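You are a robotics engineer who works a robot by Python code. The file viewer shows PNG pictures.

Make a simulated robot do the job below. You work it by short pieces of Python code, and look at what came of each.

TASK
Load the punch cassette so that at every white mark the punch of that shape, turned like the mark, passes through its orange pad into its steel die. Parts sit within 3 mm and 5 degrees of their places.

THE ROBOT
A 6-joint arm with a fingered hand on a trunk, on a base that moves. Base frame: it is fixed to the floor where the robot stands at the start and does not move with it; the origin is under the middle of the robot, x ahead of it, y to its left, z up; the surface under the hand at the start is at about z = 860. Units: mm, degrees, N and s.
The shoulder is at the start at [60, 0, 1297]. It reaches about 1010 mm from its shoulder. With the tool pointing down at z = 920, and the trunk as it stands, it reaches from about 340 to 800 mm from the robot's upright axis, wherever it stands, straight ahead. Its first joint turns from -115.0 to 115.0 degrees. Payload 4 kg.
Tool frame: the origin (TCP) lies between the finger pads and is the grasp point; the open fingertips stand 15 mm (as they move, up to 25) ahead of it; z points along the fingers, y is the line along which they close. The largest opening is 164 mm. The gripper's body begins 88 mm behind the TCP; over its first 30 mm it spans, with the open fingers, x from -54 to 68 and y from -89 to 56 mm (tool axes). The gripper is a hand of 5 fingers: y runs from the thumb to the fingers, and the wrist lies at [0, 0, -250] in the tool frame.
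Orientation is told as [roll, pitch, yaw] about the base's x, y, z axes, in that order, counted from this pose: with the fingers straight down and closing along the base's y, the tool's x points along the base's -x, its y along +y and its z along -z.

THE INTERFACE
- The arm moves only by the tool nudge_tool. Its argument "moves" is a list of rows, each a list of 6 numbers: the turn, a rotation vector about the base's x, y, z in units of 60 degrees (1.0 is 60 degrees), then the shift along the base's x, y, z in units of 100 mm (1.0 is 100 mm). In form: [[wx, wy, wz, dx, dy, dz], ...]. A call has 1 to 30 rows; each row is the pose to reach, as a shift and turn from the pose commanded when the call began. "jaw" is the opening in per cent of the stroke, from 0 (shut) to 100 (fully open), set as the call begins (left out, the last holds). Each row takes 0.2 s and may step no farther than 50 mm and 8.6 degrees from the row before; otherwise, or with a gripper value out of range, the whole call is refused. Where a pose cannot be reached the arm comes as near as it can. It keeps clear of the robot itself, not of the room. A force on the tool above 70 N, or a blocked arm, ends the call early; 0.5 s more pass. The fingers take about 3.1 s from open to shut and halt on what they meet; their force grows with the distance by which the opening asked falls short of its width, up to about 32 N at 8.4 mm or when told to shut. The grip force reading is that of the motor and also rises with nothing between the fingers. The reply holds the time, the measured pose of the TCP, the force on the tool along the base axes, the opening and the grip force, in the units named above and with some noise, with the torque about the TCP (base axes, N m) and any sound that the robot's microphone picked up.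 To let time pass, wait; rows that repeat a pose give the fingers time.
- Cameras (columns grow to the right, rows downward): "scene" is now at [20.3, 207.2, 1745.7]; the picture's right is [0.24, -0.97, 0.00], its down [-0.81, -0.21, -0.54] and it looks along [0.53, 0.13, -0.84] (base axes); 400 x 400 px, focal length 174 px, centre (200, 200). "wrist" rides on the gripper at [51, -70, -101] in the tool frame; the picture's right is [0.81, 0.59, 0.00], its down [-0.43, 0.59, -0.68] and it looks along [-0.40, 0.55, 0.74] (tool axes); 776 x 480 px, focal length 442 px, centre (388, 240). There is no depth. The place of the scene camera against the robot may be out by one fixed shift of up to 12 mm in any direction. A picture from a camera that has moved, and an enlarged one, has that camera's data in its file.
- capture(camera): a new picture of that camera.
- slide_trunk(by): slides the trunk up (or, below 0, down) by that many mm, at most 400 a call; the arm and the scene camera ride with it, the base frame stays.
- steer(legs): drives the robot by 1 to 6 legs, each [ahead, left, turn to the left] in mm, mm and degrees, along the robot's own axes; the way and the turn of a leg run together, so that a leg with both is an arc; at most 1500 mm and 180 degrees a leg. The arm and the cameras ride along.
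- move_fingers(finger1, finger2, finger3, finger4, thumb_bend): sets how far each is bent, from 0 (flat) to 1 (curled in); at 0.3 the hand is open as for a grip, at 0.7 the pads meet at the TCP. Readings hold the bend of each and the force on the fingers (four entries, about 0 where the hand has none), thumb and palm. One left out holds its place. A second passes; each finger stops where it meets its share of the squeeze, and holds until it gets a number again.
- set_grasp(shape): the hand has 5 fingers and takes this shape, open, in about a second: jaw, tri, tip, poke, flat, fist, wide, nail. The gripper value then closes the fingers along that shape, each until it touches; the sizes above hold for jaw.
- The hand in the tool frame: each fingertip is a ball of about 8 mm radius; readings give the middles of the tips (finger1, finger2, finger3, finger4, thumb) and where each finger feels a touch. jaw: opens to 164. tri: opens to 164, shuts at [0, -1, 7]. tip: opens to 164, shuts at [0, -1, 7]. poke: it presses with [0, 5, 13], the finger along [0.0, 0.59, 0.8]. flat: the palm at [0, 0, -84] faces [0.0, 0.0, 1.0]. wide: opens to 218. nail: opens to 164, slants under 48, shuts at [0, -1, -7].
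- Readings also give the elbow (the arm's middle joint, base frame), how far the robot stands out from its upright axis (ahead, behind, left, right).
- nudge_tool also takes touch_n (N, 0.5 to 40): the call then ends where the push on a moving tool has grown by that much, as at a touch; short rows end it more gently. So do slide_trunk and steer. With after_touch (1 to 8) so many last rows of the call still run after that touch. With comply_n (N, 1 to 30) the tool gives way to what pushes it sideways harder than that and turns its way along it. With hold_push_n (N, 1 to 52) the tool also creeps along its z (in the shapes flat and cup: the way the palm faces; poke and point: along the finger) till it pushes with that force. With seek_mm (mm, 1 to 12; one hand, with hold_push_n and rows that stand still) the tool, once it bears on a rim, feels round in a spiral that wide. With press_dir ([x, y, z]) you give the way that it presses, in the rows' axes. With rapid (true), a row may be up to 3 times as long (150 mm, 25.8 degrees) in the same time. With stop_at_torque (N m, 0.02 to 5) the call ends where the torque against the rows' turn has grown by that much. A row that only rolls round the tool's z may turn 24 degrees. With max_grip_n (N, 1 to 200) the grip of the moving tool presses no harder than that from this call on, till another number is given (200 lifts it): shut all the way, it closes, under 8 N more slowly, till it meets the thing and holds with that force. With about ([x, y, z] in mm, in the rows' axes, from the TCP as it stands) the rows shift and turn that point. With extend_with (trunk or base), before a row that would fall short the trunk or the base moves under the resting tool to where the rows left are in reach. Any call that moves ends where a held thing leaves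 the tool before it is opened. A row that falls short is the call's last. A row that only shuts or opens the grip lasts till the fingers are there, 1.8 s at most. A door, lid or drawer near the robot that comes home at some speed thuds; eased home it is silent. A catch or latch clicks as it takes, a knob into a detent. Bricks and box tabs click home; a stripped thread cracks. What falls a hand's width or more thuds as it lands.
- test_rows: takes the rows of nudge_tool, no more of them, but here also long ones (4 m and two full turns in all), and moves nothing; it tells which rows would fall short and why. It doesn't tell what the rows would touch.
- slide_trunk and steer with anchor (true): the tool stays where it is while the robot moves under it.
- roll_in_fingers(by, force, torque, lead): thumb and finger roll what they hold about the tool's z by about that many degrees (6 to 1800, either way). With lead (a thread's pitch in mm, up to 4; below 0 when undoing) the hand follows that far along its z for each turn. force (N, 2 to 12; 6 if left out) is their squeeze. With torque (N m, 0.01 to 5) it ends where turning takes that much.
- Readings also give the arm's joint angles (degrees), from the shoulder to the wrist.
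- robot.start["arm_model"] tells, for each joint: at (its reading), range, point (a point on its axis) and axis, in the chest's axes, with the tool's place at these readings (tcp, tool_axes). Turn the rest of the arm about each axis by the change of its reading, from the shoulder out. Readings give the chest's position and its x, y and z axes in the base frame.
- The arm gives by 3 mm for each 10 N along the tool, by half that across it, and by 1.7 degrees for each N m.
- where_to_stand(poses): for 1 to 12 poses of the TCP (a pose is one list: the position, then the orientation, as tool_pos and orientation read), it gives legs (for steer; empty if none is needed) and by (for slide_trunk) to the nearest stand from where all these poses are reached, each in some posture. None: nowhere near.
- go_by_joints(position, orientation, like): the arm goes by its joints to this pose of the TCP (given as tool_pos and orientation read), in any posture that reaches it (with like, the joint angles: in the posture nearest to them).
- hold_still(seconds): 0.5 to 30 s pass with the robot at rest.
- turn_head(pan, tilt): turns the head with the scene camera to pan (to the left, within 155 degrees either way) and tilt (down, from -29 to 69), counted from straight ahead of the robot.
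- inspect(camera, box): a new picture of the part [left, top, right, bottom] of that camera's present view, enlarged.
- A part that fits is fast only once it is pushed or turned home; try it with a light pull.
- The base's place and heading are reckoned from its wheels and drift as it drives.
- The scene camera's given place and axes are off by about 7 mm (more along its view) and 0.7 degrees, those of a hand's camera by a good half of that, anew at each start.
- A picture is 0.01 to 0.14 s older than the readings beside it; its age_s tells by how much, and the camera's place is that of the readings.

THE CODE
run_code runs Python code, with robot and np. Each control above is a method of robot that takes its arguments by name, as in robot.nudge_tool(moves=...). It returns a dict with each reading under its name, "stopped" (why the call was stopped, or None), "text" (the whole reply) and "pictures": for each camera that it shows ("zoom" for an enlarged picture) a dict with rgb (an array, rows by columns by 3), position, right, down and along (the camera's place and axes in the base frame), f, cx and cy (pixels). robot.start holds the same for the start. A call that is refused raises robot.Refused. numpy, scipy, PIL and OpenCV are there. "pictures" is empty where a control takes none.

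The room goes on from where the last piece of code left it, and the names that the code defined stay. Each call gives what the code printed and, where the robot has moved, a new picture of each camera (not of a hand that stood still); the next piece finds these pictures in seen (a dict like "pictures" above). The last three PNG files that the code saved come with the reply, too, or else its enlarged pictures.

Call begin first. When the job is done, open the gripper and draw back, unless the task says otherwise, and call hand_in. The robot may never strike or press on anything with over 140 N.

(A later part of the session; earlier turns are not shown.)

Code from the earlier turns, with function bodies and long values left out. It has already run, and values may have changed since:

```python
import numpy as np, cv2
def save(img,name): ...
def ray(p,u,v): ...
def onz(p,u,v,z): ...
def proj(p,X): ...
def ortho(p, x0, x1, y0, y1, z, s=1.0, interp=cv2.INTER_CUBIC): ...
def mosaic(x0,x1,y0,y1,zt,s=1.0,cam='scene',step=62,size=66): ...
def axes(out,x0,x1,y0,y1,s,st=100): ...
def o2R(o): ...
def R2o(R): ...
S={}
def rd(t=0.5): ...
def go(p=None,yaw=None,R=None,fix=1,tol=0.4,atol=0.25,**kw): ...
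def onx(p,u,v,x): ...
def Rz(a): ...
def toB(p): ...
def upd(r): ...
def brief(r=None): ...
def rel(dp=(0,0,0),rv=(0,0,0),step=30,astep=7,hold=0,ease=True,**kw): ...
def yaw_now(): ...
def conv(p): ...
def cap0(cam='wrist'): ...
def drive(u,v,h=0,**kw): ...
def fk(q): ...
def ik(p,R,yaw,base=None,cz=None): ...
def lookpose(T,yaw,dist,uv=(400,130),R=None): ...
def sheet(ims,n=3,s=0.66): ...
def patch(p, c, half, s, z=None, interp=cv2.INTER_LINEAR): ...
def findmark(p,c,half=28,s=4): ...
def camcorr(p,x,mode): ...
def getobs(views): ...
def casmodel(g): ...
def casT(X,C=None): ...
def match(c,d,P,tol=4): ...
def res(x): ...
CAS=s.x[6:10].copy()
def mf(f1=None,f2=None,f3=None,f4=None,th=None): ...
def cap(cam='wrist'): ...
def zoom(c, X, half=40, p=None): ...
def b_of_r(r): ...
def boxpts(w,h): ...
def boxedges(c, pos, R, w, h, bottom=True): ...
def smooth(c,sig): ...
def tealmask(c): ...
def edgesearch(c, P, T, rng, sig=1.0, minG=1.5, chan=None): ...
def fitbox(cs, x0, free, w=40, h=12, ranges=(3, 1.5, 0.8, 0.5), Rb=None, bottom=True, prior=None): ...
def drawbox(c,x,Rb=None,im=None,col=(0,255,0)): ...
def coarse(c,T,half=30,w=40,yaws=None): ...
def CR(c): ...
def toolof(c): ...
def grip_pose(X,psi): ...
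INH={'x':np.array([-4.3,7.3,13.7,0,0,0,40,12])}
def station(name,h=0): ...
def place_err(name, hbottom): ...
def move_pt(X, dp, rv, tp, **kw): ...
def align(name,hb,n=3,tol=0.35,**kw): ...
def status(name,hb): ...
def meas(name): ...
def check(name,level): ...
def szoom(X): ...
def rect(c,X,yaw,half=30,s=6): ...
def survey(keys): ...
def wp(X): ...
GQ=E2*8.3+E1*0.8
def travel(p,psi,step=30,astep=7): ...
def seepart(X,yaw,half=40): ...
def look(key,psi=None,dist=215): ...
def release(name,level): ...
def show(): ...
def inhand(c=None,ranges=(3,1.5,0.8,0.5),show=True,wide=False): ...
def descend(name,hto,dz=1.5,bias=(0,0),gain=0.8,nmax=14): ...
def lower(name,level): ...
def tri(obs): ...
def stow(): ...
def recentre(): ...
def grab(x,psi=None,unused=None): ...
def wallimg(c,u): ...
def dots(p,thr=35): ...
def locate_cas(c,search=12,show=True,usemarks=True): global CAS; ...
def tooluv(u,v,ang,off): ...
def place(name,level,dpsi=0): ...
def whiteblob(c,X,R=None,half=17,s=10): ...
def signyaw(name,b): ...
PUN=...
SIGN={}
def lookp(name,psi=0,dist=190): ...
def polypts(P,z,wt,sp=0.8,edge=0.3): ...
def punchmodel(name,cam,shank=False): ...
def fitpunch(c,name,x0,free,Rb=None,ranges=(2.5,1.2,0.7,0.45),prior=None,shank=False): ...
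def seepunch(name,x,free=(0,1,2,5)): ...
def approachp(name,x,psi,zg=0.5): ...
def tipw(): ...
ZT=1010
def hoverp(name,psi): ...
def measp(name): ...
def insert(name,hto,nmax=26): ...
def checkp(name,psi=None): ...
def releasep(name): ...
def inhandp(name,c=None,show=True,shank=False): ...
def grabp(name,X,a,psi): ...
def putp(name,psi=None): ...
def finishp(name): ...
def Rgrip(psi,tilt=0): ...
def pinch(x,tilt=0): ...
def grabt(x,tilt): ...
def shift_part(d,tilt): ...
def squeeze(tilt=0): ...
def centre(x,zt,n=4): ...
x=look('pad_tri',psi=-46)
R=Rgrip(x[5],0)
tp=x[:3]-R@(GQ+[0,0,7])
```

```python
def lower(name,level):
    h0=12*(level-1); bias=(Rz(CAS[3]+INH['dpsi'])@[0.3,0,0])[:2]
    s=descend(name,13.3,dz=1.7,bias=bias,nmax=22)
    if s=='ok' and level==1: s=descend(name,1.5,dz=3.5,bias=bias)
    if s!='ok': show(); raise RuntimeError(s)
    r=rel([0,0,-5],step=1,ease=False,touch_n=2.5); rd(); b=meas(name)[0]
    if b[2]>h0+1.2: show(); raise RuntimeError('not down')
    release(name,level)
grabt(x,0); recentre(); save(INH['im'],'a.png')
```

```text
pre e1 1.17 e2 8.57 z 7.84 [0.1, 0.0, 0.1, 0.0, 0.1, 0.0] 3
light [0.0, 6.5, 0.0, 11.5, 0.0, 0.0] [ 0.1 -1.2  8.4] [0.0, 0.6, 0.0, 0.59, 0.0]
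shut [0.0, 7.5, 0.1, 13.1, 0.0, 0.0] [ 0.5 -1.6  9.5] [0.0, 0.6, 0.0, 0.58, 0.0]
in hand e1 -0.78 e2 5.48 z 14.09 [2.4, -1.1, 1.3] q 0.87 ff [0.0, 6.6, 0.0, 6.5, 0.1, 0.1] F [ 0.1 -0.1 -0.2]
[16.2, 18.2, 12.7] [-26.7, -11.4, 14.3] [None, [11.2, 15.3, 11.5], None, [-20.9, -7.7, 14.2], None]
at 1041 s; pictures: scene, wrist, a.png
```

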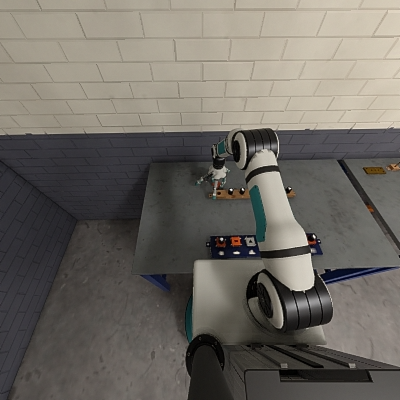

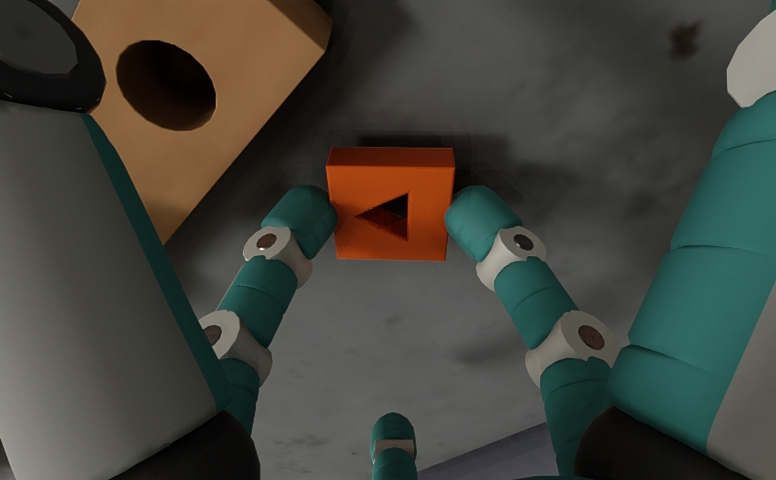

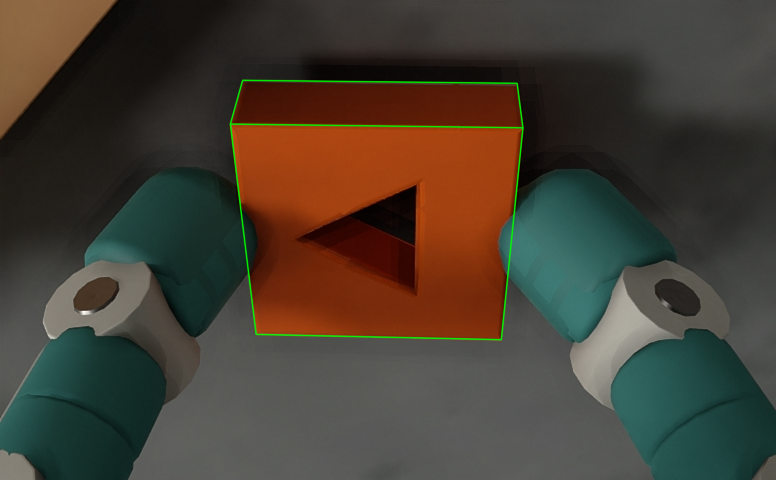

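```python
travel([660,60,ZT],92,step=18,astep=5); rd(); inhand()
drive(25,-40); rd(); print(S['base']); inhand()
place('tri',2,dpsi=90); show()
```

```text
in hand e1 -0.76 e2 5.70 z 14.28 [2.6, -0.9, 1.2] q 0.83 ff [0.1, 6.5, 0.1, 6.4, 0.1, 0.1] F [ 0.   0.2 -0.3]
[ 27.00897236 -45.712202     0.4       ]
in hand e1 -0.76 e2 5.70 z 14.25 [2.6, -0.9, 1.2] q 0.83 ff [0.0, 6.5, 0.0, 6.5, 0.0, 0.0] F [ 0.  -0.2 -0.5]
cas [435.78 -75.56 872.82   2.09] n 17 marks 2 rms 0.36 vote 18.5/5.5 
in hand e1 -0.78 e2 5.42 z 14.10 [2.8, -2.0, 1.2] q 0.87 ff [0.0, 6.5, 0.1, 6.5, 0.1, 0.0] F [ 0.1 -0.3 -0.4]
  bottom [-0.66, 1.42, 26.18] rv [0.2, -0.0, 0.2] pitch -2.0 z 14.1 F [-0.1, 0.1, 0.2] q 0.85 
  bottom [0.87, 0.31, 21.76] rv [0.1, 0.0, 0.3] pitch -2.0 z 14.1 F [-0.7, -0.3, -0.0] q 0.85 
  bottom [-0.06, 0.16, 19.93] rv [0.1, 0.1, 0.2] pitch -1.9 z 14.1 F [0.4, 0.0, -0.2] q 0.84 
  bottom [-0.06, 0.17, 18.97] rv [0.1, -0.0, 0.2] pitch -1.9 z 14.1 F [-0.4, 0.1, -0.5] q 0.84 
  bottom [0.85, 0.04, 16.64] rv [0.1, -0.1, 0.2] pitch -1.9 z 14.1 F [0.2, 0.3, -0.3] q 0.84 
  bottom [-0.38, 0.6, 16.17] rv [0.3, -0.2, 0.4] pitch -1.7 z 14.0 F [1.3, 0.5, 0.6] q 0.84 
  bottom [-0.15, 0.12, 14.76] rv [3.5, -0.4, 0.4] pitch 1.4 z 14.1 F [0.9, -0.2, 0.6] q 0.84 
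  bottom [-0.15, 0.1, 14.78] rv [3.5, -0.4, 0.4] pitch 1.3 z 14.1 F [1.0, 0.1, 0.4] q 0.84 
  bottom [-0.12, 0.03, 14.89] rv [2.0, -0.3, 0.1] pitch -0.1 z 14.1 F [0.6, 1.3, 0.5] q 0.84 
  bottom [-0.03, -0.15, 13.35] rv [0.6, -0.4, -0.0] pitch -1.6 z 14.0 F [0.1, 0.4, 0.0] q 0.85 
  bottom [0.04, 0.07, 11.84] rv [-0.8, 0.1, 0.1] pitch -2.8 z 13.9 F [0.4, 0.4, 0.9] q 0.84 
cas [435.1  -75.55 873.54   2.13] n 22 marks 2 rms 0.32 vote 22.8/1.6 
seat tri 2 [-0.17  0.6  -0.08] [ 0.5 -0.3  0.1] q 1.00
at 1070 s; pictures: scene, wrist, a.png
```

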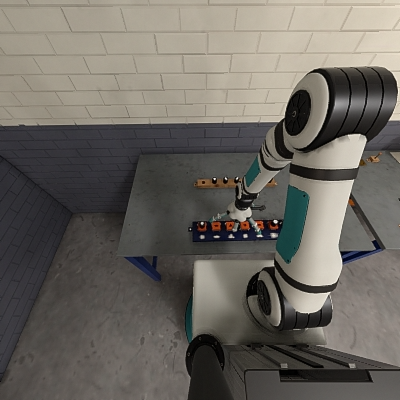

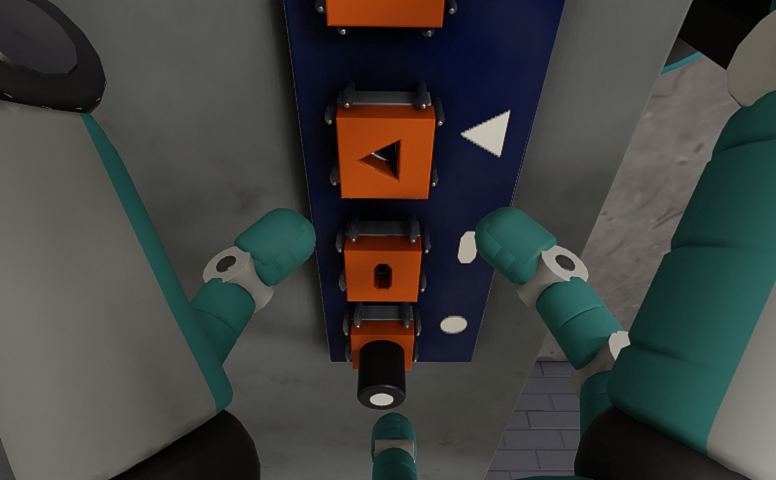

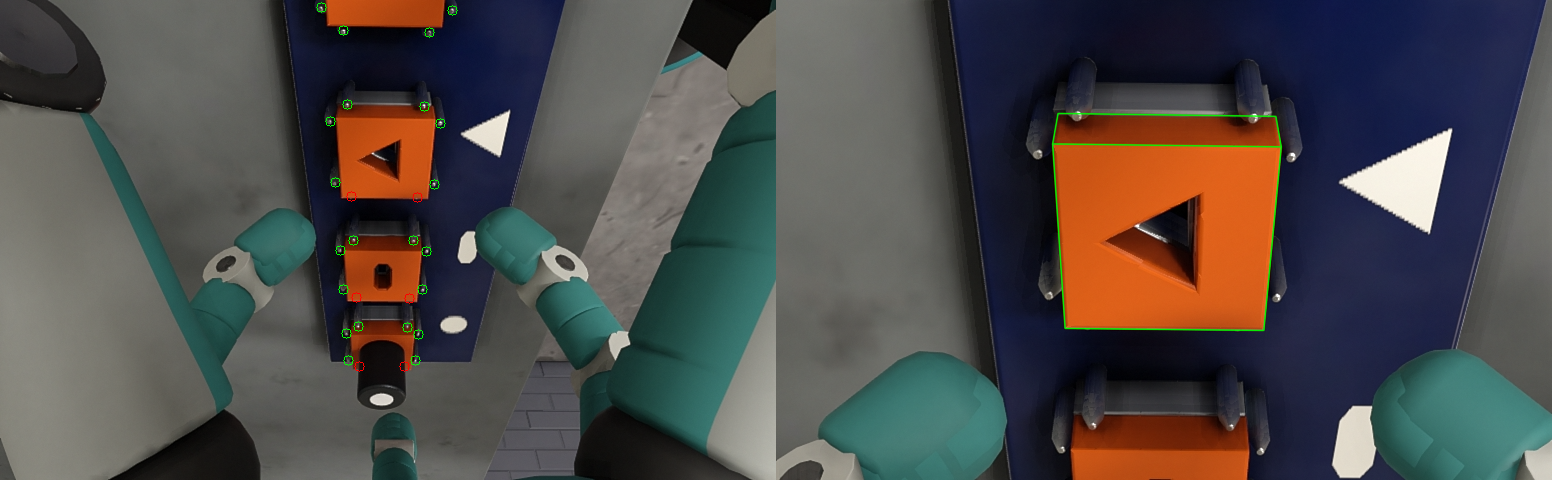

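```python
rel([0,0,ZT-S['p'][2]],step=15); mf(f2=0.59,f4=0.59)
X,a=lookp('tri',15); rc=cv2.resize(INH['rect'],(480,480))
print(a)
psi=float(np.clip((a+CAS[3])/2+0,-30,30)); print(psi)
grabp('tri',X,a,psi); s_=putp('tri'); save(np.hstack([rc,INH['im']]),'a.png')
```

```text
punch tri [ 743.6 -268.9  914.5] off [0.9 2.  0. ] yaw 27.3 area 148.4 [[10.5, -0.1], [-5.4, 9.0], [-5.3, -9.2]]
27.276838172076882
14.702732433734448
pre e1 0.57 e2 6.56 z 0.45 [0.0, 0.0, 0.1, 0.0, 0.0, 0.0] 3 [1.   1.   1.   0.96] [-0.03, 0.03, -0.01, -0.04] [ 742.8 -268.3  915.8    0.     0.    27.4]
light [0.1, 6.3, 0.1, 6.0, 0.0, 0.0] [-0.1  0.   4.8] [0.0, 0.61, 0.0, 0.6, 0.0]
punch in hand e1 0.43 e2 4.72 z 3.66 [0.1, 1.0, 12.5] [1.   0.94 1.   0.39] [-0.03, 0.05, 0.0, 0.02] ff [0.0, 6.5, 0.0, 6.5, 0.0, 0.0] F [-0.2  0.  -1.7]
[None, [8.9, 12.2, 11.7], None, [-15.2, -5.5, 13.5], None]
punch in hand e1 0.43 e2 4.69 z 3.63 [-0.1, 1.2, 12.5] [1.   0.92 1.   0.39] [-0.03, 0.03, 0.0, 0.04] ff [0.1, 6.5, 0.0, 6.5, 0.0, 0.0] F [-0.  -0.4 -2.3]
cas [437.03 -75.02 874.37   2.09] n 23 marks 2 rms 0.40 vote 24.6/6.1 
punch in hand e1 0.45 e2 4.99 z 3.83 [0.2, 2.0, 12.6] [1.   0.94 1.   0.5 ] [-0.03, 0.04, -0.02, -0.05] ff [0.0, 6.5, 0.1, 6.5, 0.0, 0.0] F [ 0.4 -0.  -1.9]
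pad [-0.16  0.71  0.  ] 0.0 0.79
  tip [-23.89, 1.9, 25.03] piv [-22.48, 1.81] rv [-0.1, -1.9, 0.1] z 3.8 F [0.4, -0.0, -1.9] [1.   0.94 1.   0.5 ] 
  tip [-0.76, -0.65, 2.92] piv [-0.3, -0.57] rv [0.1, -0.6, 0.6] z 3.8 F [-0.2, 0.3, -2.0] [1.   0.97 1.   0.5 ] 
  tip [-0.02, -0.71, 2.29] piv [-0.06, -0.54] rv [0.2, 0.0, -0.1] z 3.8 F [0.0, 0.3, -1.9] [1.   0.97 1.   0.5 ] 
  tip [-0.1, 0.35, 2.94] piv [-0.05, 0.4] rv [0.1, -0.1, -0.2] z 3.8 F [-0.1, -0.2, -2.0] [1.   0.97 1.   0.54] 
  tip [0.28, -0.82, 0.97] piv [0.27, -0.71] rv [0.1, 0.0, -0.2] z 3.8 F [-0.2, 0.4, -2.0] [1.   0.97 1.   0.46] 
  tip [-0.13, 0.26, 0.59] piv [-0.16, 0.38] rv [0.2, 0.0, -0.2] z 3.8 F [0.1, 0.2, -2.3] [1.   0.97 1.   0.57] 
  tip [0.56, 0.26, -1.79] piv [0.82, 0.31] rv [0.1, -0.3, -0.2] z 3.9 F [-0.2, 0.3, -2.1] [1.   0.94 1.   0.5 ] 
  tip [0.65, -0.67, -4.4] piv [0.9, -0.69] rv [-0.0, -0.3, -0.1] z 4.0 F [0.2, 0.1, -1.9] [1.   0.97 1.   0.46] 
ok
at 1106 s; pictures: scene, wrist, a.png
```

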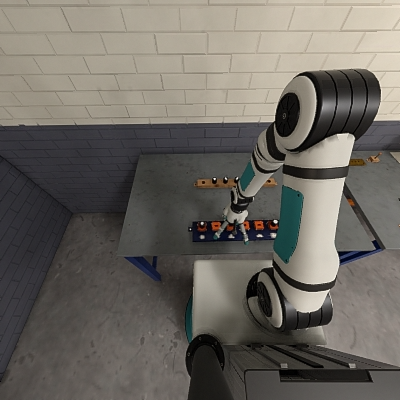

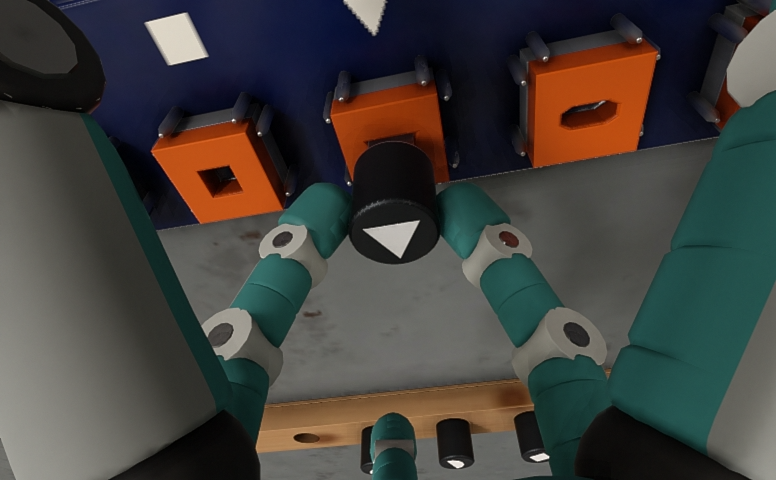

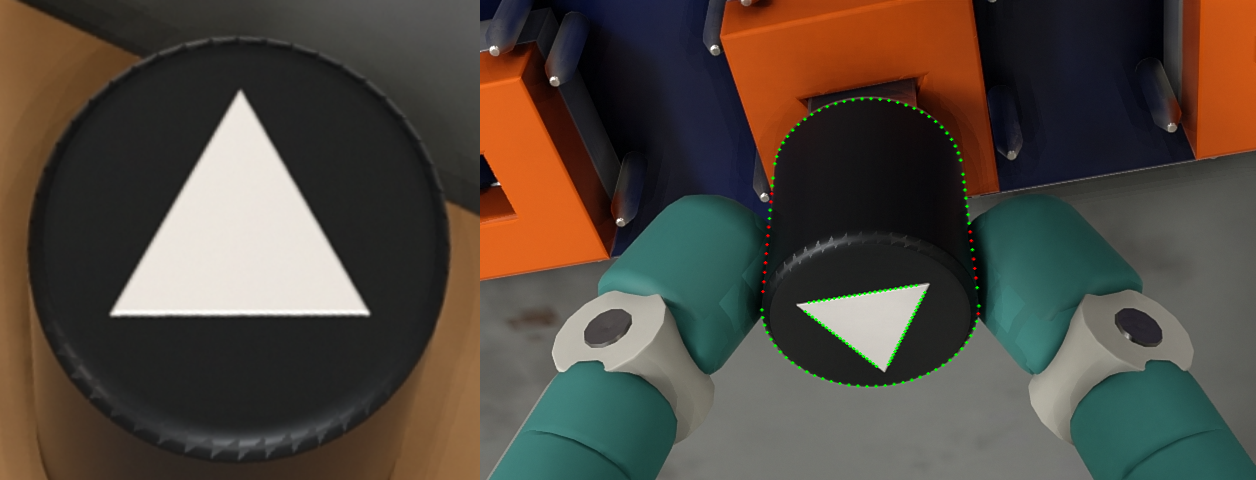

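```python
finishp('tri'); im1=INH['im']
X,a=lookp('oblong',25); save(np.hstack([im1,cv2.resize(INH['rect'],(480,480))]),'a.png')
```

```text
tip [0.64, -0.68, -4.4] piv [0.9, -0.69] rv [-0.0, -0.4, -0.1] z 4.0 F [0.2, 0.1, -1.9] [1.   0.97 1.   0.46] 
  tip [-0.54, 0.26, -7.76] piv [-0.53, 0.37] rv [0.2, -0.0, -0.2] z 4.0 F [0.0, 0.1, -1.6] [1.   0.94 1.   0.46] 
  tip [0.55, 0.01, -11.52] piv [0.56, 0.07] rv [0.1, -0.0, -0.2] z 4.0 F [-0.2, 0.7, -1.9] [1.   0.94 1.   0.5 ] 
  tip [0.22, 0.04, -14.87] piv [0.47, 0.07] rv [0.0, -0.3, -0.2] z 3.9 F [-0.0, -0.3, -2.0] [1.   0.97 1.   0.5 ] 
  tip [0.17, 0.34, -18.07] piv [0.22, 0.39] rv [0.1, -0.1, -0.2] z 3.9 F [-0.3, -0.6, -1.8] [1.   0.94 1.   0.54] 
ok
stopped in row 6: the force on the tool changed by as much as was asked; the commanded pose now lies on the row's line, as far along as the tool got
  tip [-0.1, -0.51, -19.7] piv [-0.27, -0.19] rv [0.4, 0.2, 0.1] z 3.7 F [0.9, -0.4, -1.0] [1.   0.94 1.   0.39] 
[0.0, 0.1, 0.0, 0.1, 0.1, 0.1]
cas [435.21 -74.5  872.49   2.28] n 20 marks 1 rms 0.32 vote 23.0/1.0 
punch seat tri [ 0.53  0.14 -0.71] [-0.4  0.1 -0.1] [1.   1.   0.97 1.  ] sign yaw 0.2
punch oblong [734.9 -63.8 914.5] off [-1.   0.5  0. ] yaw 52.2 area 141.0 [[2.1, 9.5], [-2.0, 9.5], [-4.0, 6.2], [-4.0, -6.0], [-1.8, -9.5], [2.0, -9.4], [4.1, -6.0], [4.1, 5.7]]
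at 1120 s; pictures: scene, wrist, a.png
```

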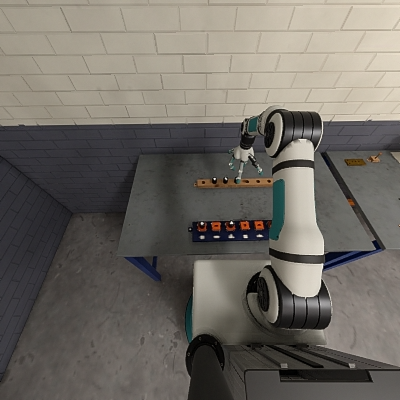

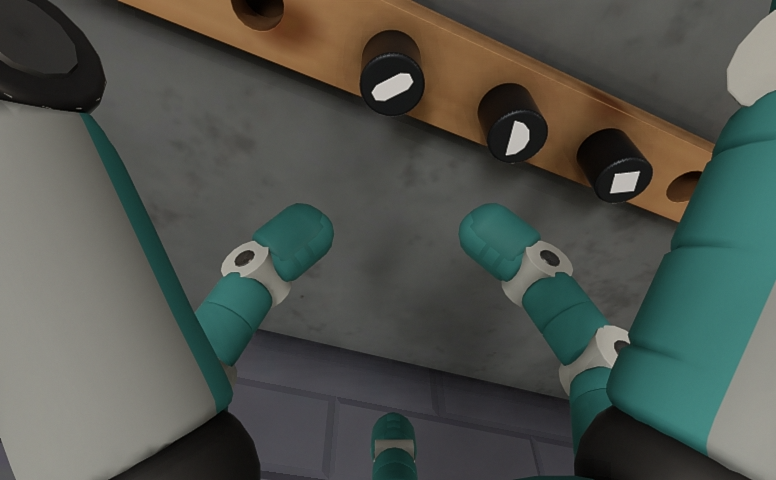

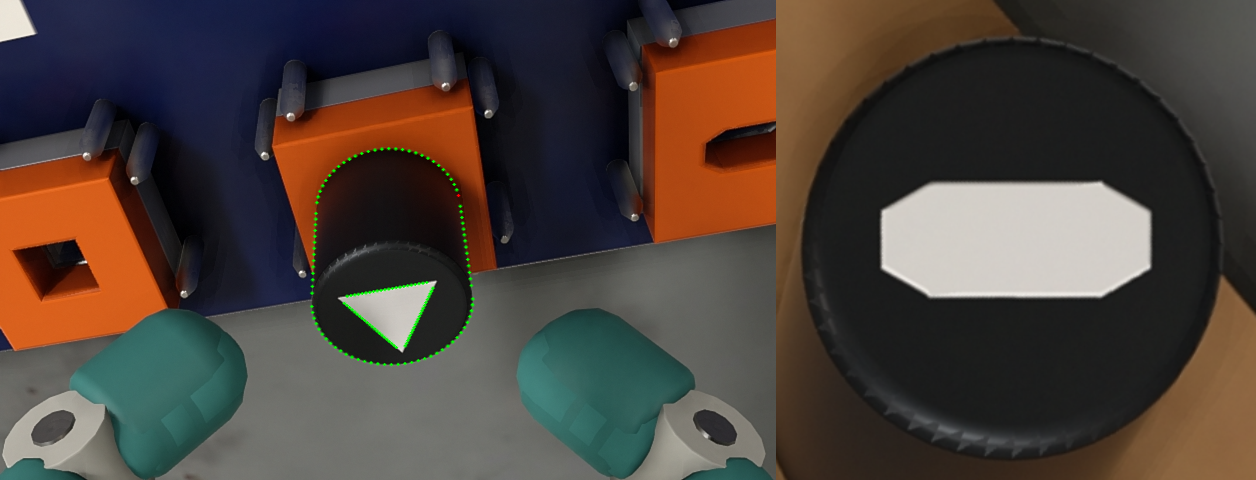

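```python
grabp('oblong',X,a,40); s_=putp('oblong'); show()
```

```text
pre e1 1.17 e2 6.84 z -0.01 [0.0, 0.0, 0.0, 0.1, 0.0, 0.0] 4 [1.   1.   1.   0.68] [-0.03, 0.02, -0.03, 0.04] [735.3 -65.8 915.4   0.    0.   52.3]
light [0.1, 6.4, 0.0, 6.0, 0.1, 0.0] [-0.1 -0.   4.6] [0.0, 0.61, 0.0, 0.61, 0.0]
punch in hand e1 0.14 e2 5.85 z 3.23 [1.6, 0.8, 10.6] [1.   0.92 1.   0.29] [-0.03, 0.03, -0.01, 0.02] ff [0.0, 6.1, 0.0, 6.0, 0.1, 0.1] F [-0.1  0.3 -2. ]
[None, [7.5, 12.4, 12.4], None, [-15.3, -4.2, 13.2], None]
punch in hand e1 0.10 e2 5.80 z 3.12 [1.7, 1.0, 10.6] [1.   0.92 1.   0.36] [-0.02, 0.04, 0.0, 0.0] ff [0.0, 6.0, 0.0, 6.1, 0.0, 0.0] F [ 0.2 -0.2 -1.7]
cas [438.26 -74.59 874.24   2.43] n 19 marks 2 rms 0.38 vote 18.4/5.2 
punch in hand e1 0.04 e2 6.07 z 3.27 [1.9, 2.1, 10.4] [1.   0.97 1.   0.39] [-0.02, 0.03, -0.01, -0.01] ff [0.0, 6.0, 0.0, 6.1, 0.0, 0.0] F [-0.4 -0.2 -2.1]
pad [0.35 0.71 0.  ] 0.01 0.77
  tip [-21.77, 4.89, 25.83] piv [-20.34, 3.47] rv [-2.0, -2.0, 0.5] z 3.3 F [-0.4, -0.2, -2.1] [1.   1.   1.   0.39] 
  tip [0.53, -0.36, 2.86] piv [0.97, -0.5] rv [-0.2, -0.6, 0.1] z 3.3 F [0.2, -0.2, -2.2] [1.   1.   1.   0.46] 
  tip [-0.56, -0.2, 0.14] piv [-0.15, -0.39] rv [-0.3, -0.6, 0.1] z 3.3 F [-0.3, -0.6, -2.1] [1.   1.   1.   0.39] 
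  tip [-0.45, 0.79, -2.1] piv [-0.2, 0.54] rv [-0.3, -0.3, -0.0] z 3.4 F [-0.0, -0.2, -2.0] [1.   0.94 1.   0.36] 
  tip [-0.6, -0.32, -3.38] piv [-0.45, -0.45] rv [-0.2, -0.2, 0.2] z 3.4 F [0.6, -0.3, -2.0] [1.   0.97 1.   0.36] 
  tip [-0.61, -0.29, -3.33] piv [-0.49, -0.39] rv [-0.1, -0.2, 0.1] z 3.4 F [0.1, -0.1, -2.1] [1.   0.97 1.   0.39] 
  tip [0.14, 0.79, -4.93] piv [0.65, 0.58] rv [-0.3, -0.7, -0.0] z 3.4 F [-0.3, 0.1, -1.9] [1.   0.97 1.   0.32] 
ok
at 1147 s; pictures: scene, wrist, a.png
```

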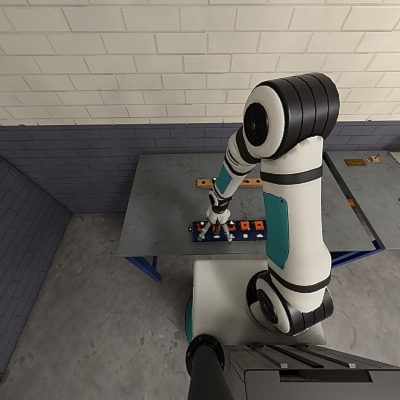

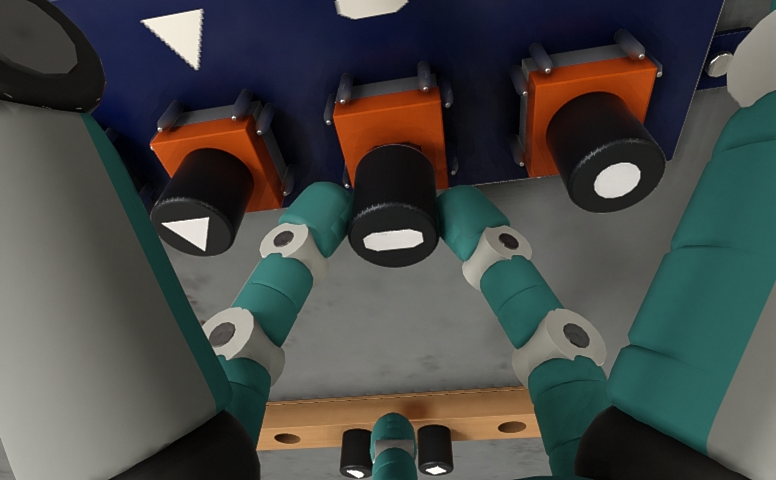

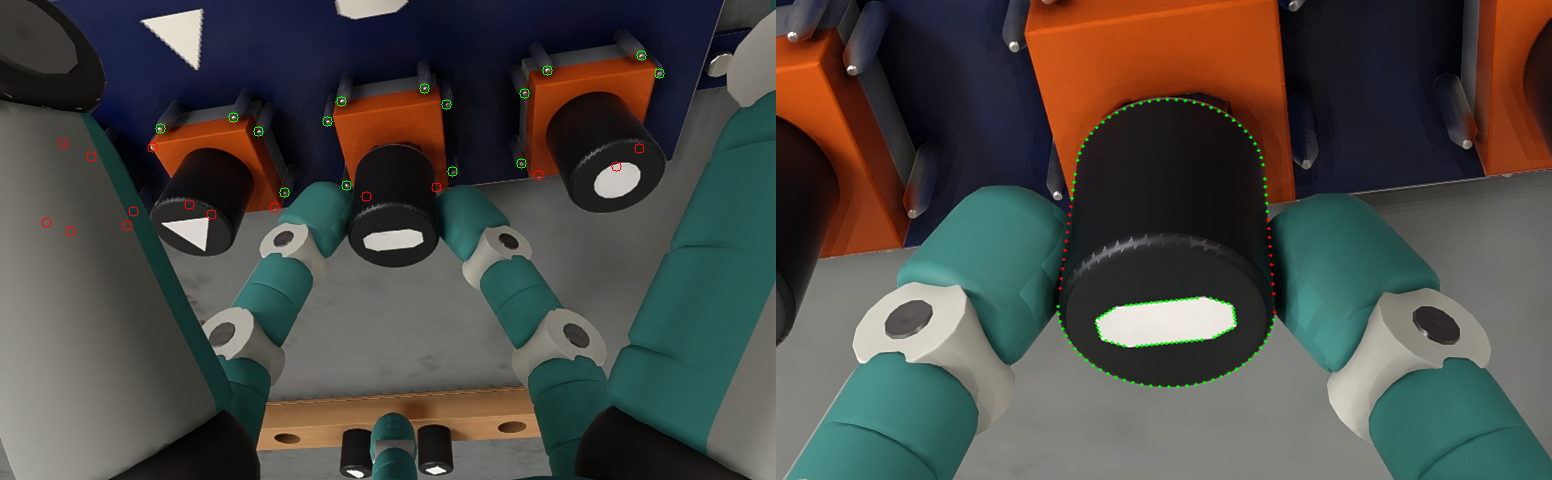

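```python
finishp('oblong'); im1=INH['im']
X,a=lookp('square',20); save(np.hstack([im1,cv2.resize(INH['rect'],(480,480))]),'a.png')
```

```text
tip [0.14, 0.78, -4.92] piv [0.64, 0.58] rv [-0.3, -0.7, 0.0] z 3.4 F [-0.3, 0.1, -1.9] [1.   1.   1.   0.39] 
  tip [0.18, -0.16, -8.95] piv [0.61, -0.36] rv [-0.3, -0.6, 0.1] z 3.4 F [0.1, 0.1, -1.9] [1.   1.   1.   0.36] 
  tip [0.15, 0.09, -12.53] piv [0.53, -0.2] rv [-0.4, -0.5, -0.1] z 3.5 F [0.1, 0.3, -1.8] [1.   0.97 1.   0.43] 
  tip [0.25, 0.66, -15.87] piv [0.53, 0.8] rv [0.2, -0.4, 0.0] z 3.4 F [-0.0, -1.0, -2.4] [1.   1.   1.   0.43] 
  tip [-0.16, -0.02, -16.31] piv [-1.53, -0.15] rv [-0.2, 1.9, -0.3] z 3.4 F [-0.2, 0.2, -2.0] [1.   1.   0.97 0.36] 
  tip [-0.19, -0.04, -17.03] piv [0.2, -0.28] rv [-0.3, -0.5, -0.1] z 3.4 F [-0.2, -0.3, -2.0] [1.   1.   1.   0.36] 
ok
stopped in row 6: the force on the tool changed by as much as was asked; the commanded pose now lies on the row's line, as far along as the tool got
  tip [-0.22, -0.53, -19.41] piv [-0.26, -0.78] rv [-0.3, 0.1, 0.0] z 3.0 F [0.2, 0.3, -0.7] [1.   0.97 1.   0.39] 
[0.0, 0.1, 0.0, 0.1, 0.0, 0.1]
cas [436.33 -75.32 872.73   2.3 ] n 18 marks 2 rms 0.30 vote 21.2/1.2 
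punch seat oblong [ 0.96 -0.01 -0.69] [-0.2  0.1 -0.3] [1.   1.   0.93 1.  ] sign yaw 0.4
punch square [732.   71.8 914.5] off [0.1 0.3 0. ] yaw 32.2 area 160.2 [[6.3, 6.3], [-6.3, 6.4], [-6.3, -6.2], [6.2, -6.2]]
at 1162 s; pictures: scene, wrist, a.png
```

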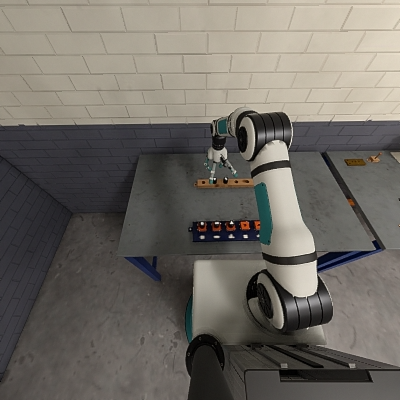

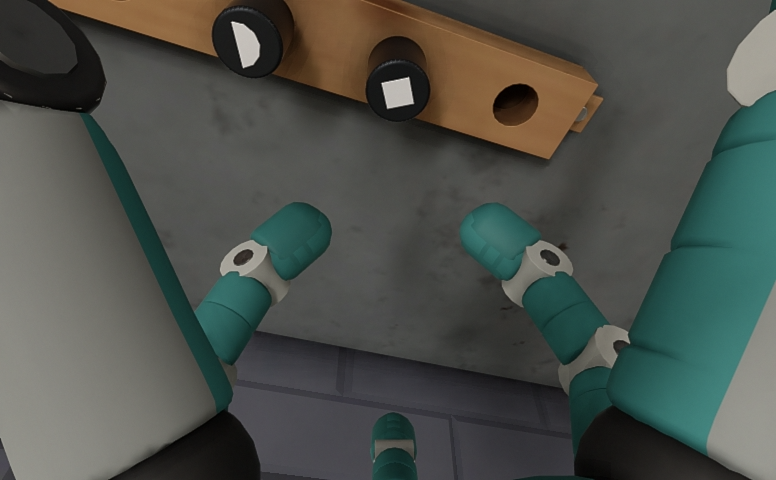

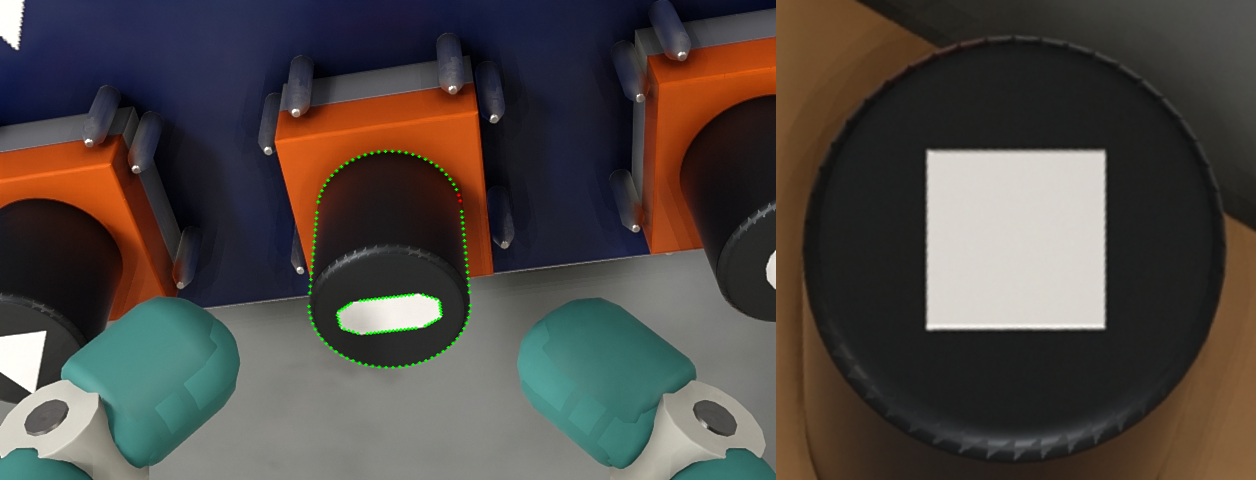

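```python
grabp('square',X,a,26); s_=putp('square'); show()
```

```text
pre e1 0.83 e2 6.75 z 0.09 [0.1, 0.0, 0.0, 0.0, 0.0, 0.1] 2 [1.   1.   1.   0.75] [-0.01, -0.02, -0.04, 0.09] [730.7  70.5 915.7   0.    0.   32.5]
light [0.0, 6.4, 0.0, 6.3, 0.0, 0.0] [0.4 0.1 4.2] [0.0, 0.61, 0.0, 0.61, 0.0]
punch in hand e1 0.19 e2 5.44 z 3.16 [1.1, 0.9, 7.6] [1.   0.94 0.97 0.32] [-0.0, 0.01, -0.01, 0.13] ff [0.0, 6.9, 0.0, 6.8, 0.0, 0.0] F [-0.1 -0.3 -1.8]
[None, [9.7, 12.6, 11.7], None, [-15.5, -5.3, 11.8], None]
punch in hand e1 0.19 e2 5.33 z 3.01 [1.0, 1.0, 7.5] [1.   0.92 1.   0.36] [0.0, 0.01, -0.01, -0.0] ff [0.0, 6.9, 0.1, 7.0, 0.0, 0.0] F [ 0.4 -0.2 -1.9]
cas [435.74 -74.27 873.68   2.27] n 20 marks 2 rms 0.40 vote 23.9/6.5 
punch in hand e1 0.14 e2 5.52 z 3.07 [1.0, 1.7, 7.3] [1.   1.   1.   0.36] [0.0, -0.0, -0.03, -0.05] ff [0.0, 7.0, 0.1, 6.8, 0.1, 0.0] F [ 0.1 -0.2 -2.1]
pad [ 0.61 -0.06  0.  ] -0.07 0.81
  tip [-18.54, 2.34, 23.92] piv [-17.52, 1.76] rv [-0.8, -1.4, 0.5] z 3.1 F [0.1, -0.2, -2.1] [1.   1.   1.   0.39] 
  tip [-1.35, -0.47, 4.61] piv [-0.84, -0.68] rv [-0.3, -0.7, 0.4] z 3.1 F [0.4, 0.6, -2.0] [1.   1.   1.   0.39] 
  tip [0.37, -1.03, 1.29] piv [0.42, -1.14] rv [-0.2, -0.1, 0.5] z 3.1 F [0.2, 0.2, -2.2] [1.   0.97 1.   0.39] 
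  tip [0.22, -0.29, 2.11] piv [0.29, -0.43] rv [-0.2, -0.1, 0.5] z 3.1 F [-0.3, 0.1, -2.0] [1.   1.   1.   0.39] 
  tip [-0.27, 0.08, -0.12] piv [-0.27, -0.09] rv [-0.2, -0.0, 0.5] z 3.1 F [0.2, -0.4, -2.5] [1.   1.   1.   0.36] 
  tip [-0.88, 0.4, -2.71] piv [-1.2, 0.26] rv [-0.2, 0.4, 0.4] z 3.2 F [-0.0, -0.2, -2.2] [1.   1.   1.   0.39] 
  tip [-0.18, 0.0, -3.21] piv [-0.21, -0.19] rv [-0.3, 0.0, 0.4] z 3.2 F [0.1, -0.2, -1.7] [1.   1.   1.   0.36] 
  tip [-0.13, 0.67, -4.61] piv [-0.19, 0.53] rv [-0.2, 0.1, 0.5] z 3.2 F [0.3, -0.0, -1.8] [1.   1.   1.   0.39] 
ok
at 1189 s; pictures: scene, wrist, a.png
```

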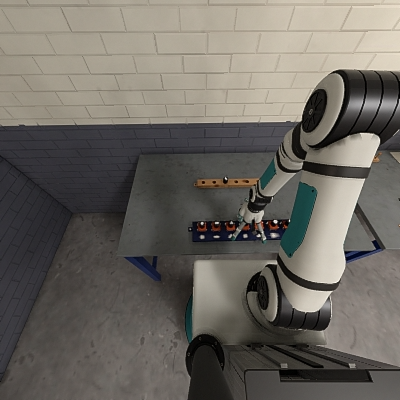

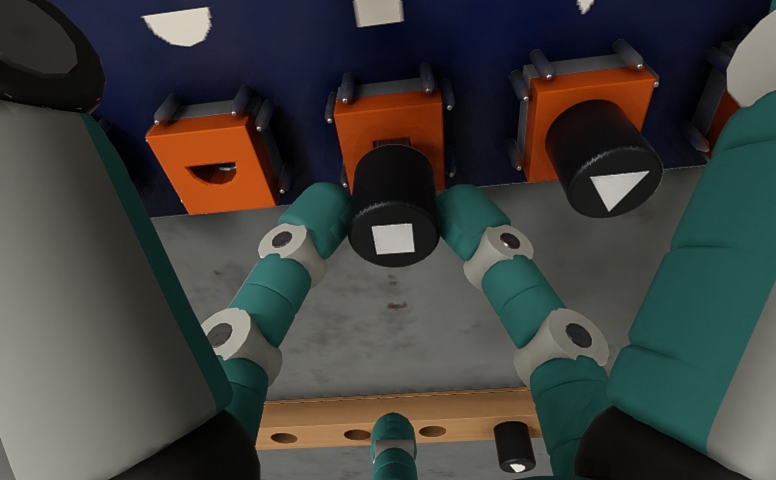

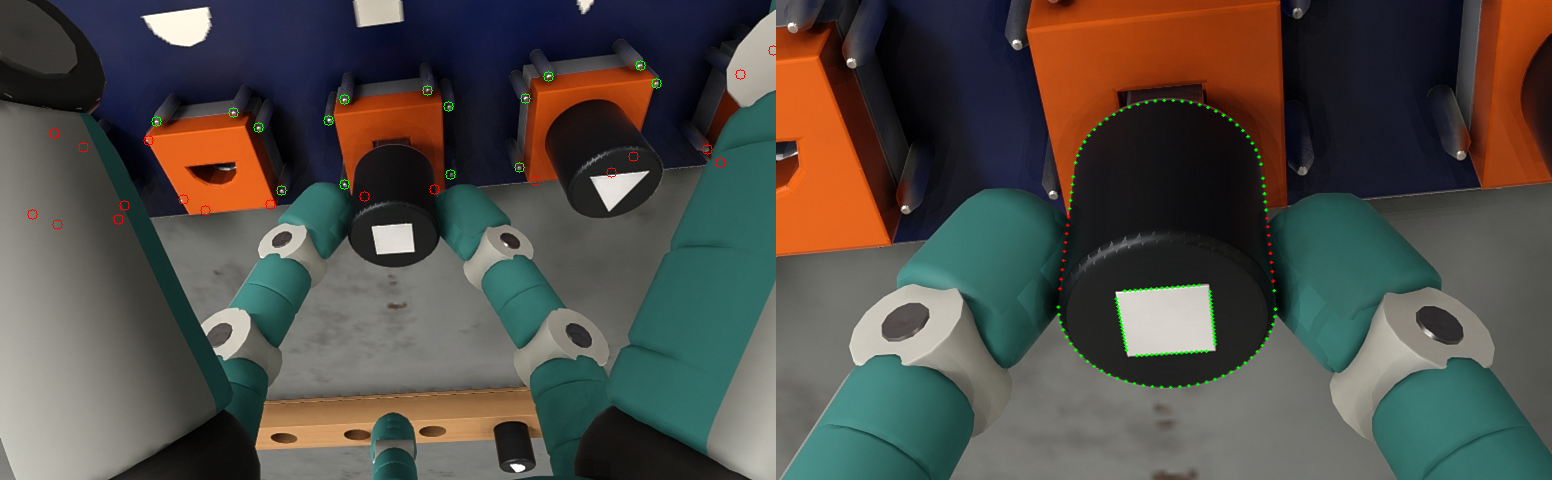

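```python
finishp('square'); im1=INH['im']
X,a=lookp('half',115); rc=cv2.resize(INH['rect'],(480,480))
xx,qs=fitpunch(INH['z'],'half',[*X,0,0,a],[0,1,2,5]); print(xx,qs,INH['res'])
save(np.vstack([np.hstack([im1,rc]),np.hstack([INH['im'],0*rc])]),'a.png')
```

```text
tip [-0.12, 0.68, -4.6] piv [-0.18, 0.54] rv [-0.2, 0.1, 0.5] z 3.2 F [0.3, -0.0, -1.8] [1.   1.   1.   0.39] 
  tip [0.41, -0.22, -8.37] piv [0.46, -0.45] rv [-0.3, -0.1, 0.4] z 3.2 F [0.3, 0.2, -2.0] [1.   1.   1.   0.39] 
  tip [0.27, 1.11, -11.89] piv [0.52, 0.98] rv [-0.2, -0.3, 0.4] z 3.2 F [-0.2, 0.1, -2.0] [1.   1.   1.   0.43] 
  tip [0.28, -0.13, -15.35] piv [0.53, -0.36] rv [-0.3, -0.3, 0.4] z 3.2 F [0.0, 0.1, -2.0] [1.   1.   1.   0.39] 
  tip [0.15, -0.21, -17.45] piv [0.29, -0.69] rv [-0.7, -0.2, 0.3] z 3.2 F [-0.5, -0.2, -2.2] [1.   1.   1.   0.36] 
ok
stopped in row 6: the force on the tool changed by as much as was asked; the commanded pose now lies on the row's line, as far along as the tool got
  tip [-0.34, -0.34, -19.6] piv [-0.42, -0.52] rv [-0.2, 0.1, -0.1] z 2.9 F [-0.2, 0.8, -1.6] [1.   1.   1.   0.39] 
[0.0, 0.0, 0.0, 0.0, 0.1, 0.2]
cas [436.84 -74.21 875.6    2.25] n 19 marks 1 rms 0.36 vote 16.2/2.2 
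punch seat square [ 0.9  -0.13 -0.67] [-0.2 -0.1 -0.2] [1.   1.   0.97 1.  ] sign yaw -0.2
punch half [733.7   2.3 914.5] off [-1.3 -1.8  0. ] yaw 112.4 area 138.6 [[-3.9, -9.6], [0.9, -8.3], [4.3, -4.7], [5.6, -0.2], [4.2, 4.8], [0.8, 8.2], [-4.1, 9.4]]
[733.89622343   2.09985771 915.03562219   0.           0.
 111.27077238] [1.   1.   1.   0.86] [-0.03, -0.03, 0.02, -0.11]
at 1204 s; pictures: scene, wrist, a.png
```

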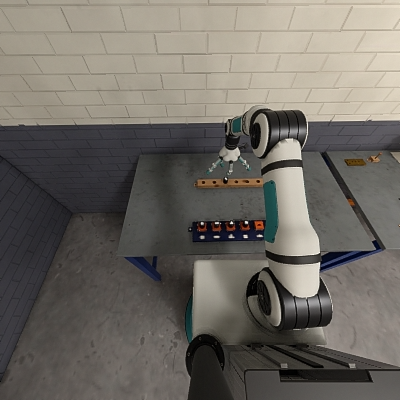

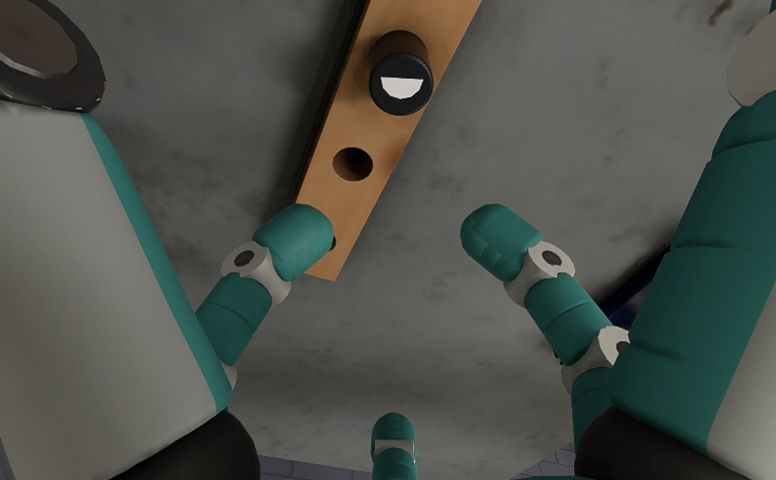

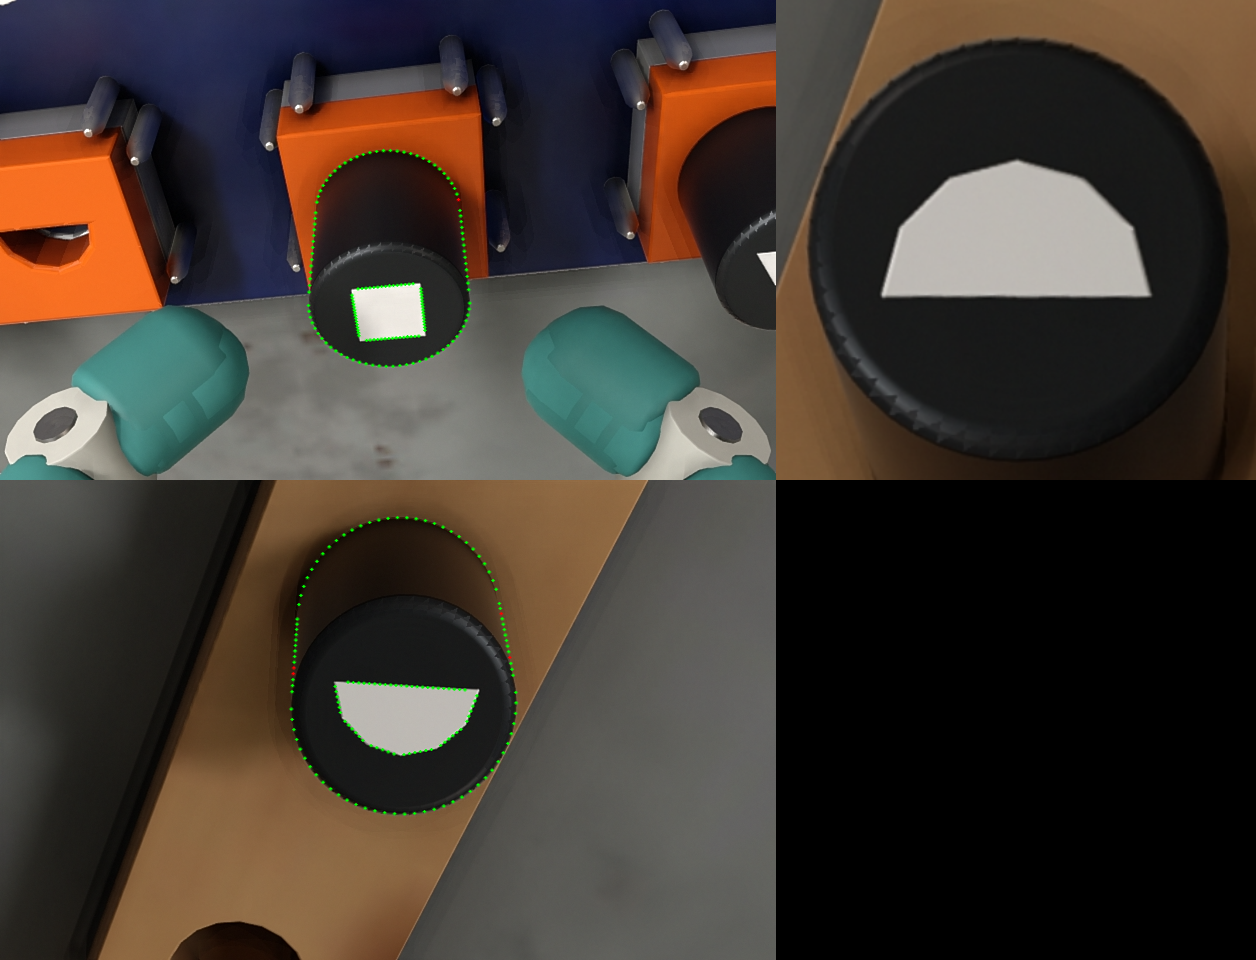

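```python
SIGN['half']['poly']=np.array([(-4,-9.5),(0.85,-8.25),(4.25,-4.75),(5.6,0),(4.25,4.75),(0.85,8.25),(-4,9.5)])
grabp('half',X,a,110); s_=putp('half'); show()
```

```text
pre e1 1.04 e2 7.01 z 1.79 [0.0, 0.0, 0.0, 0.1, 0.1, 0.0] 3 [1.   1.   1.   0.93] [-0.04, 0.01, 0.0, -0.07] [733.5   2.6 913.9   0.    0.  112. ]
light [0.1, 6.4, 0.1, 6.1, 0.0, 0.0] [ 0.3 -0.8  4.9] [0.0, 0.61, 0.0, 0.61, 0.0]
punch in hand e1 1.56 e2 7.46 z 4.90 [-1.4, 0.1, -1.9] [1.   1.   1.   0.64] [-0.02, 0.02, -0.01, -0.01] ff [0.0, 6.0, 0.1, 5.9, 0.0, 0.1] F [ 0.1  0.2 -2. ]
[None, [8.3, 15.5, 12.4], None, [-14.5, -4.1, 11.6], None]
punch in hand e1 1.55 e2 7.58 z 4.92 [-1.3, 0.3, -1.7] [1.   1.   1.   0.57] [-0.03, 0.03, 0.01, -0.05] ff [0.0, 5.9, 0.1, 5.8, 0.0, 0.0] F [-0.1  0.  -2.1]
cas [435.34 -75.57 873.22   2.29] n 20 marks 2 rms 0.42 vote 16.6/4.4 
punch in hand e1 1.42 e2 8.09 z 5.07 [-1.1, 1.9, -2.0] [1.   0.94 1.   0.36] [-0.02, 0.04, 0.0, 0.03] ff [0.0, 5.9, 0.1, 5.8, 0.0, 0.1] F [ 0.2 -0.  -1.9]
pad [0.57 0.01 0.  ] -0.1 0.78
  tip [-21.03, -0.4, 26.98] piv [-19.63, 0.28] rv [0.9, -1.9, 0.2] z 5.0 F [0.2, -0.0, -1.9] [1.   0.92 1.   0.32] 
  tip [-1.69, -0.71, 4.96] piv [-1.33, -0.44] rv [0.4, -0.5, 0.3] z 5.1 F [-0.4, 0.6, -1.8] [1.   0.92 1.   0.32] 
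  tip [-0.59, 0.63, 1.68] piv [-0.22, 0.94] rv [0.4, -0.5, 0.3] z 5.1 F [0.1, -0.4, -2.0] [1.   0.92 1.   0.36] 
  tip [0.29, -0.12, 1.38] piv [0.65, 0.13] rv [0.3, -0.5, 0.3] z 5.1 F [-0.1, 0.2, -2.1] [1.   0.92 1.   0.36] 
  tip [0.03, -0.4, -1.24] piv [0.45, -0.11] rv [0.4, -0.6, 0.3] z 5.1 F [0.2, -0.1, -2.2] [1.   0.92 1.   0.29] 
  tip [-0.61, -0.12, -3.35] piv [-0.56, 0.07] rv [0.3, -0.1, 0.5] z 5.2 F [0.5, -0.4, -2.1] [1.   0.92 1.   0.36] 
  tip [-0.71, 0.19, -4.73] piv [-0.56, 0.41] rv [0.3, -0.2, 0.5] z 5.2 F [-0.6, -0.4, -1.6] [1.   0.92 1.   0.36] 
ok
at 1232 s; pictures: scene, wrist, a.png
```

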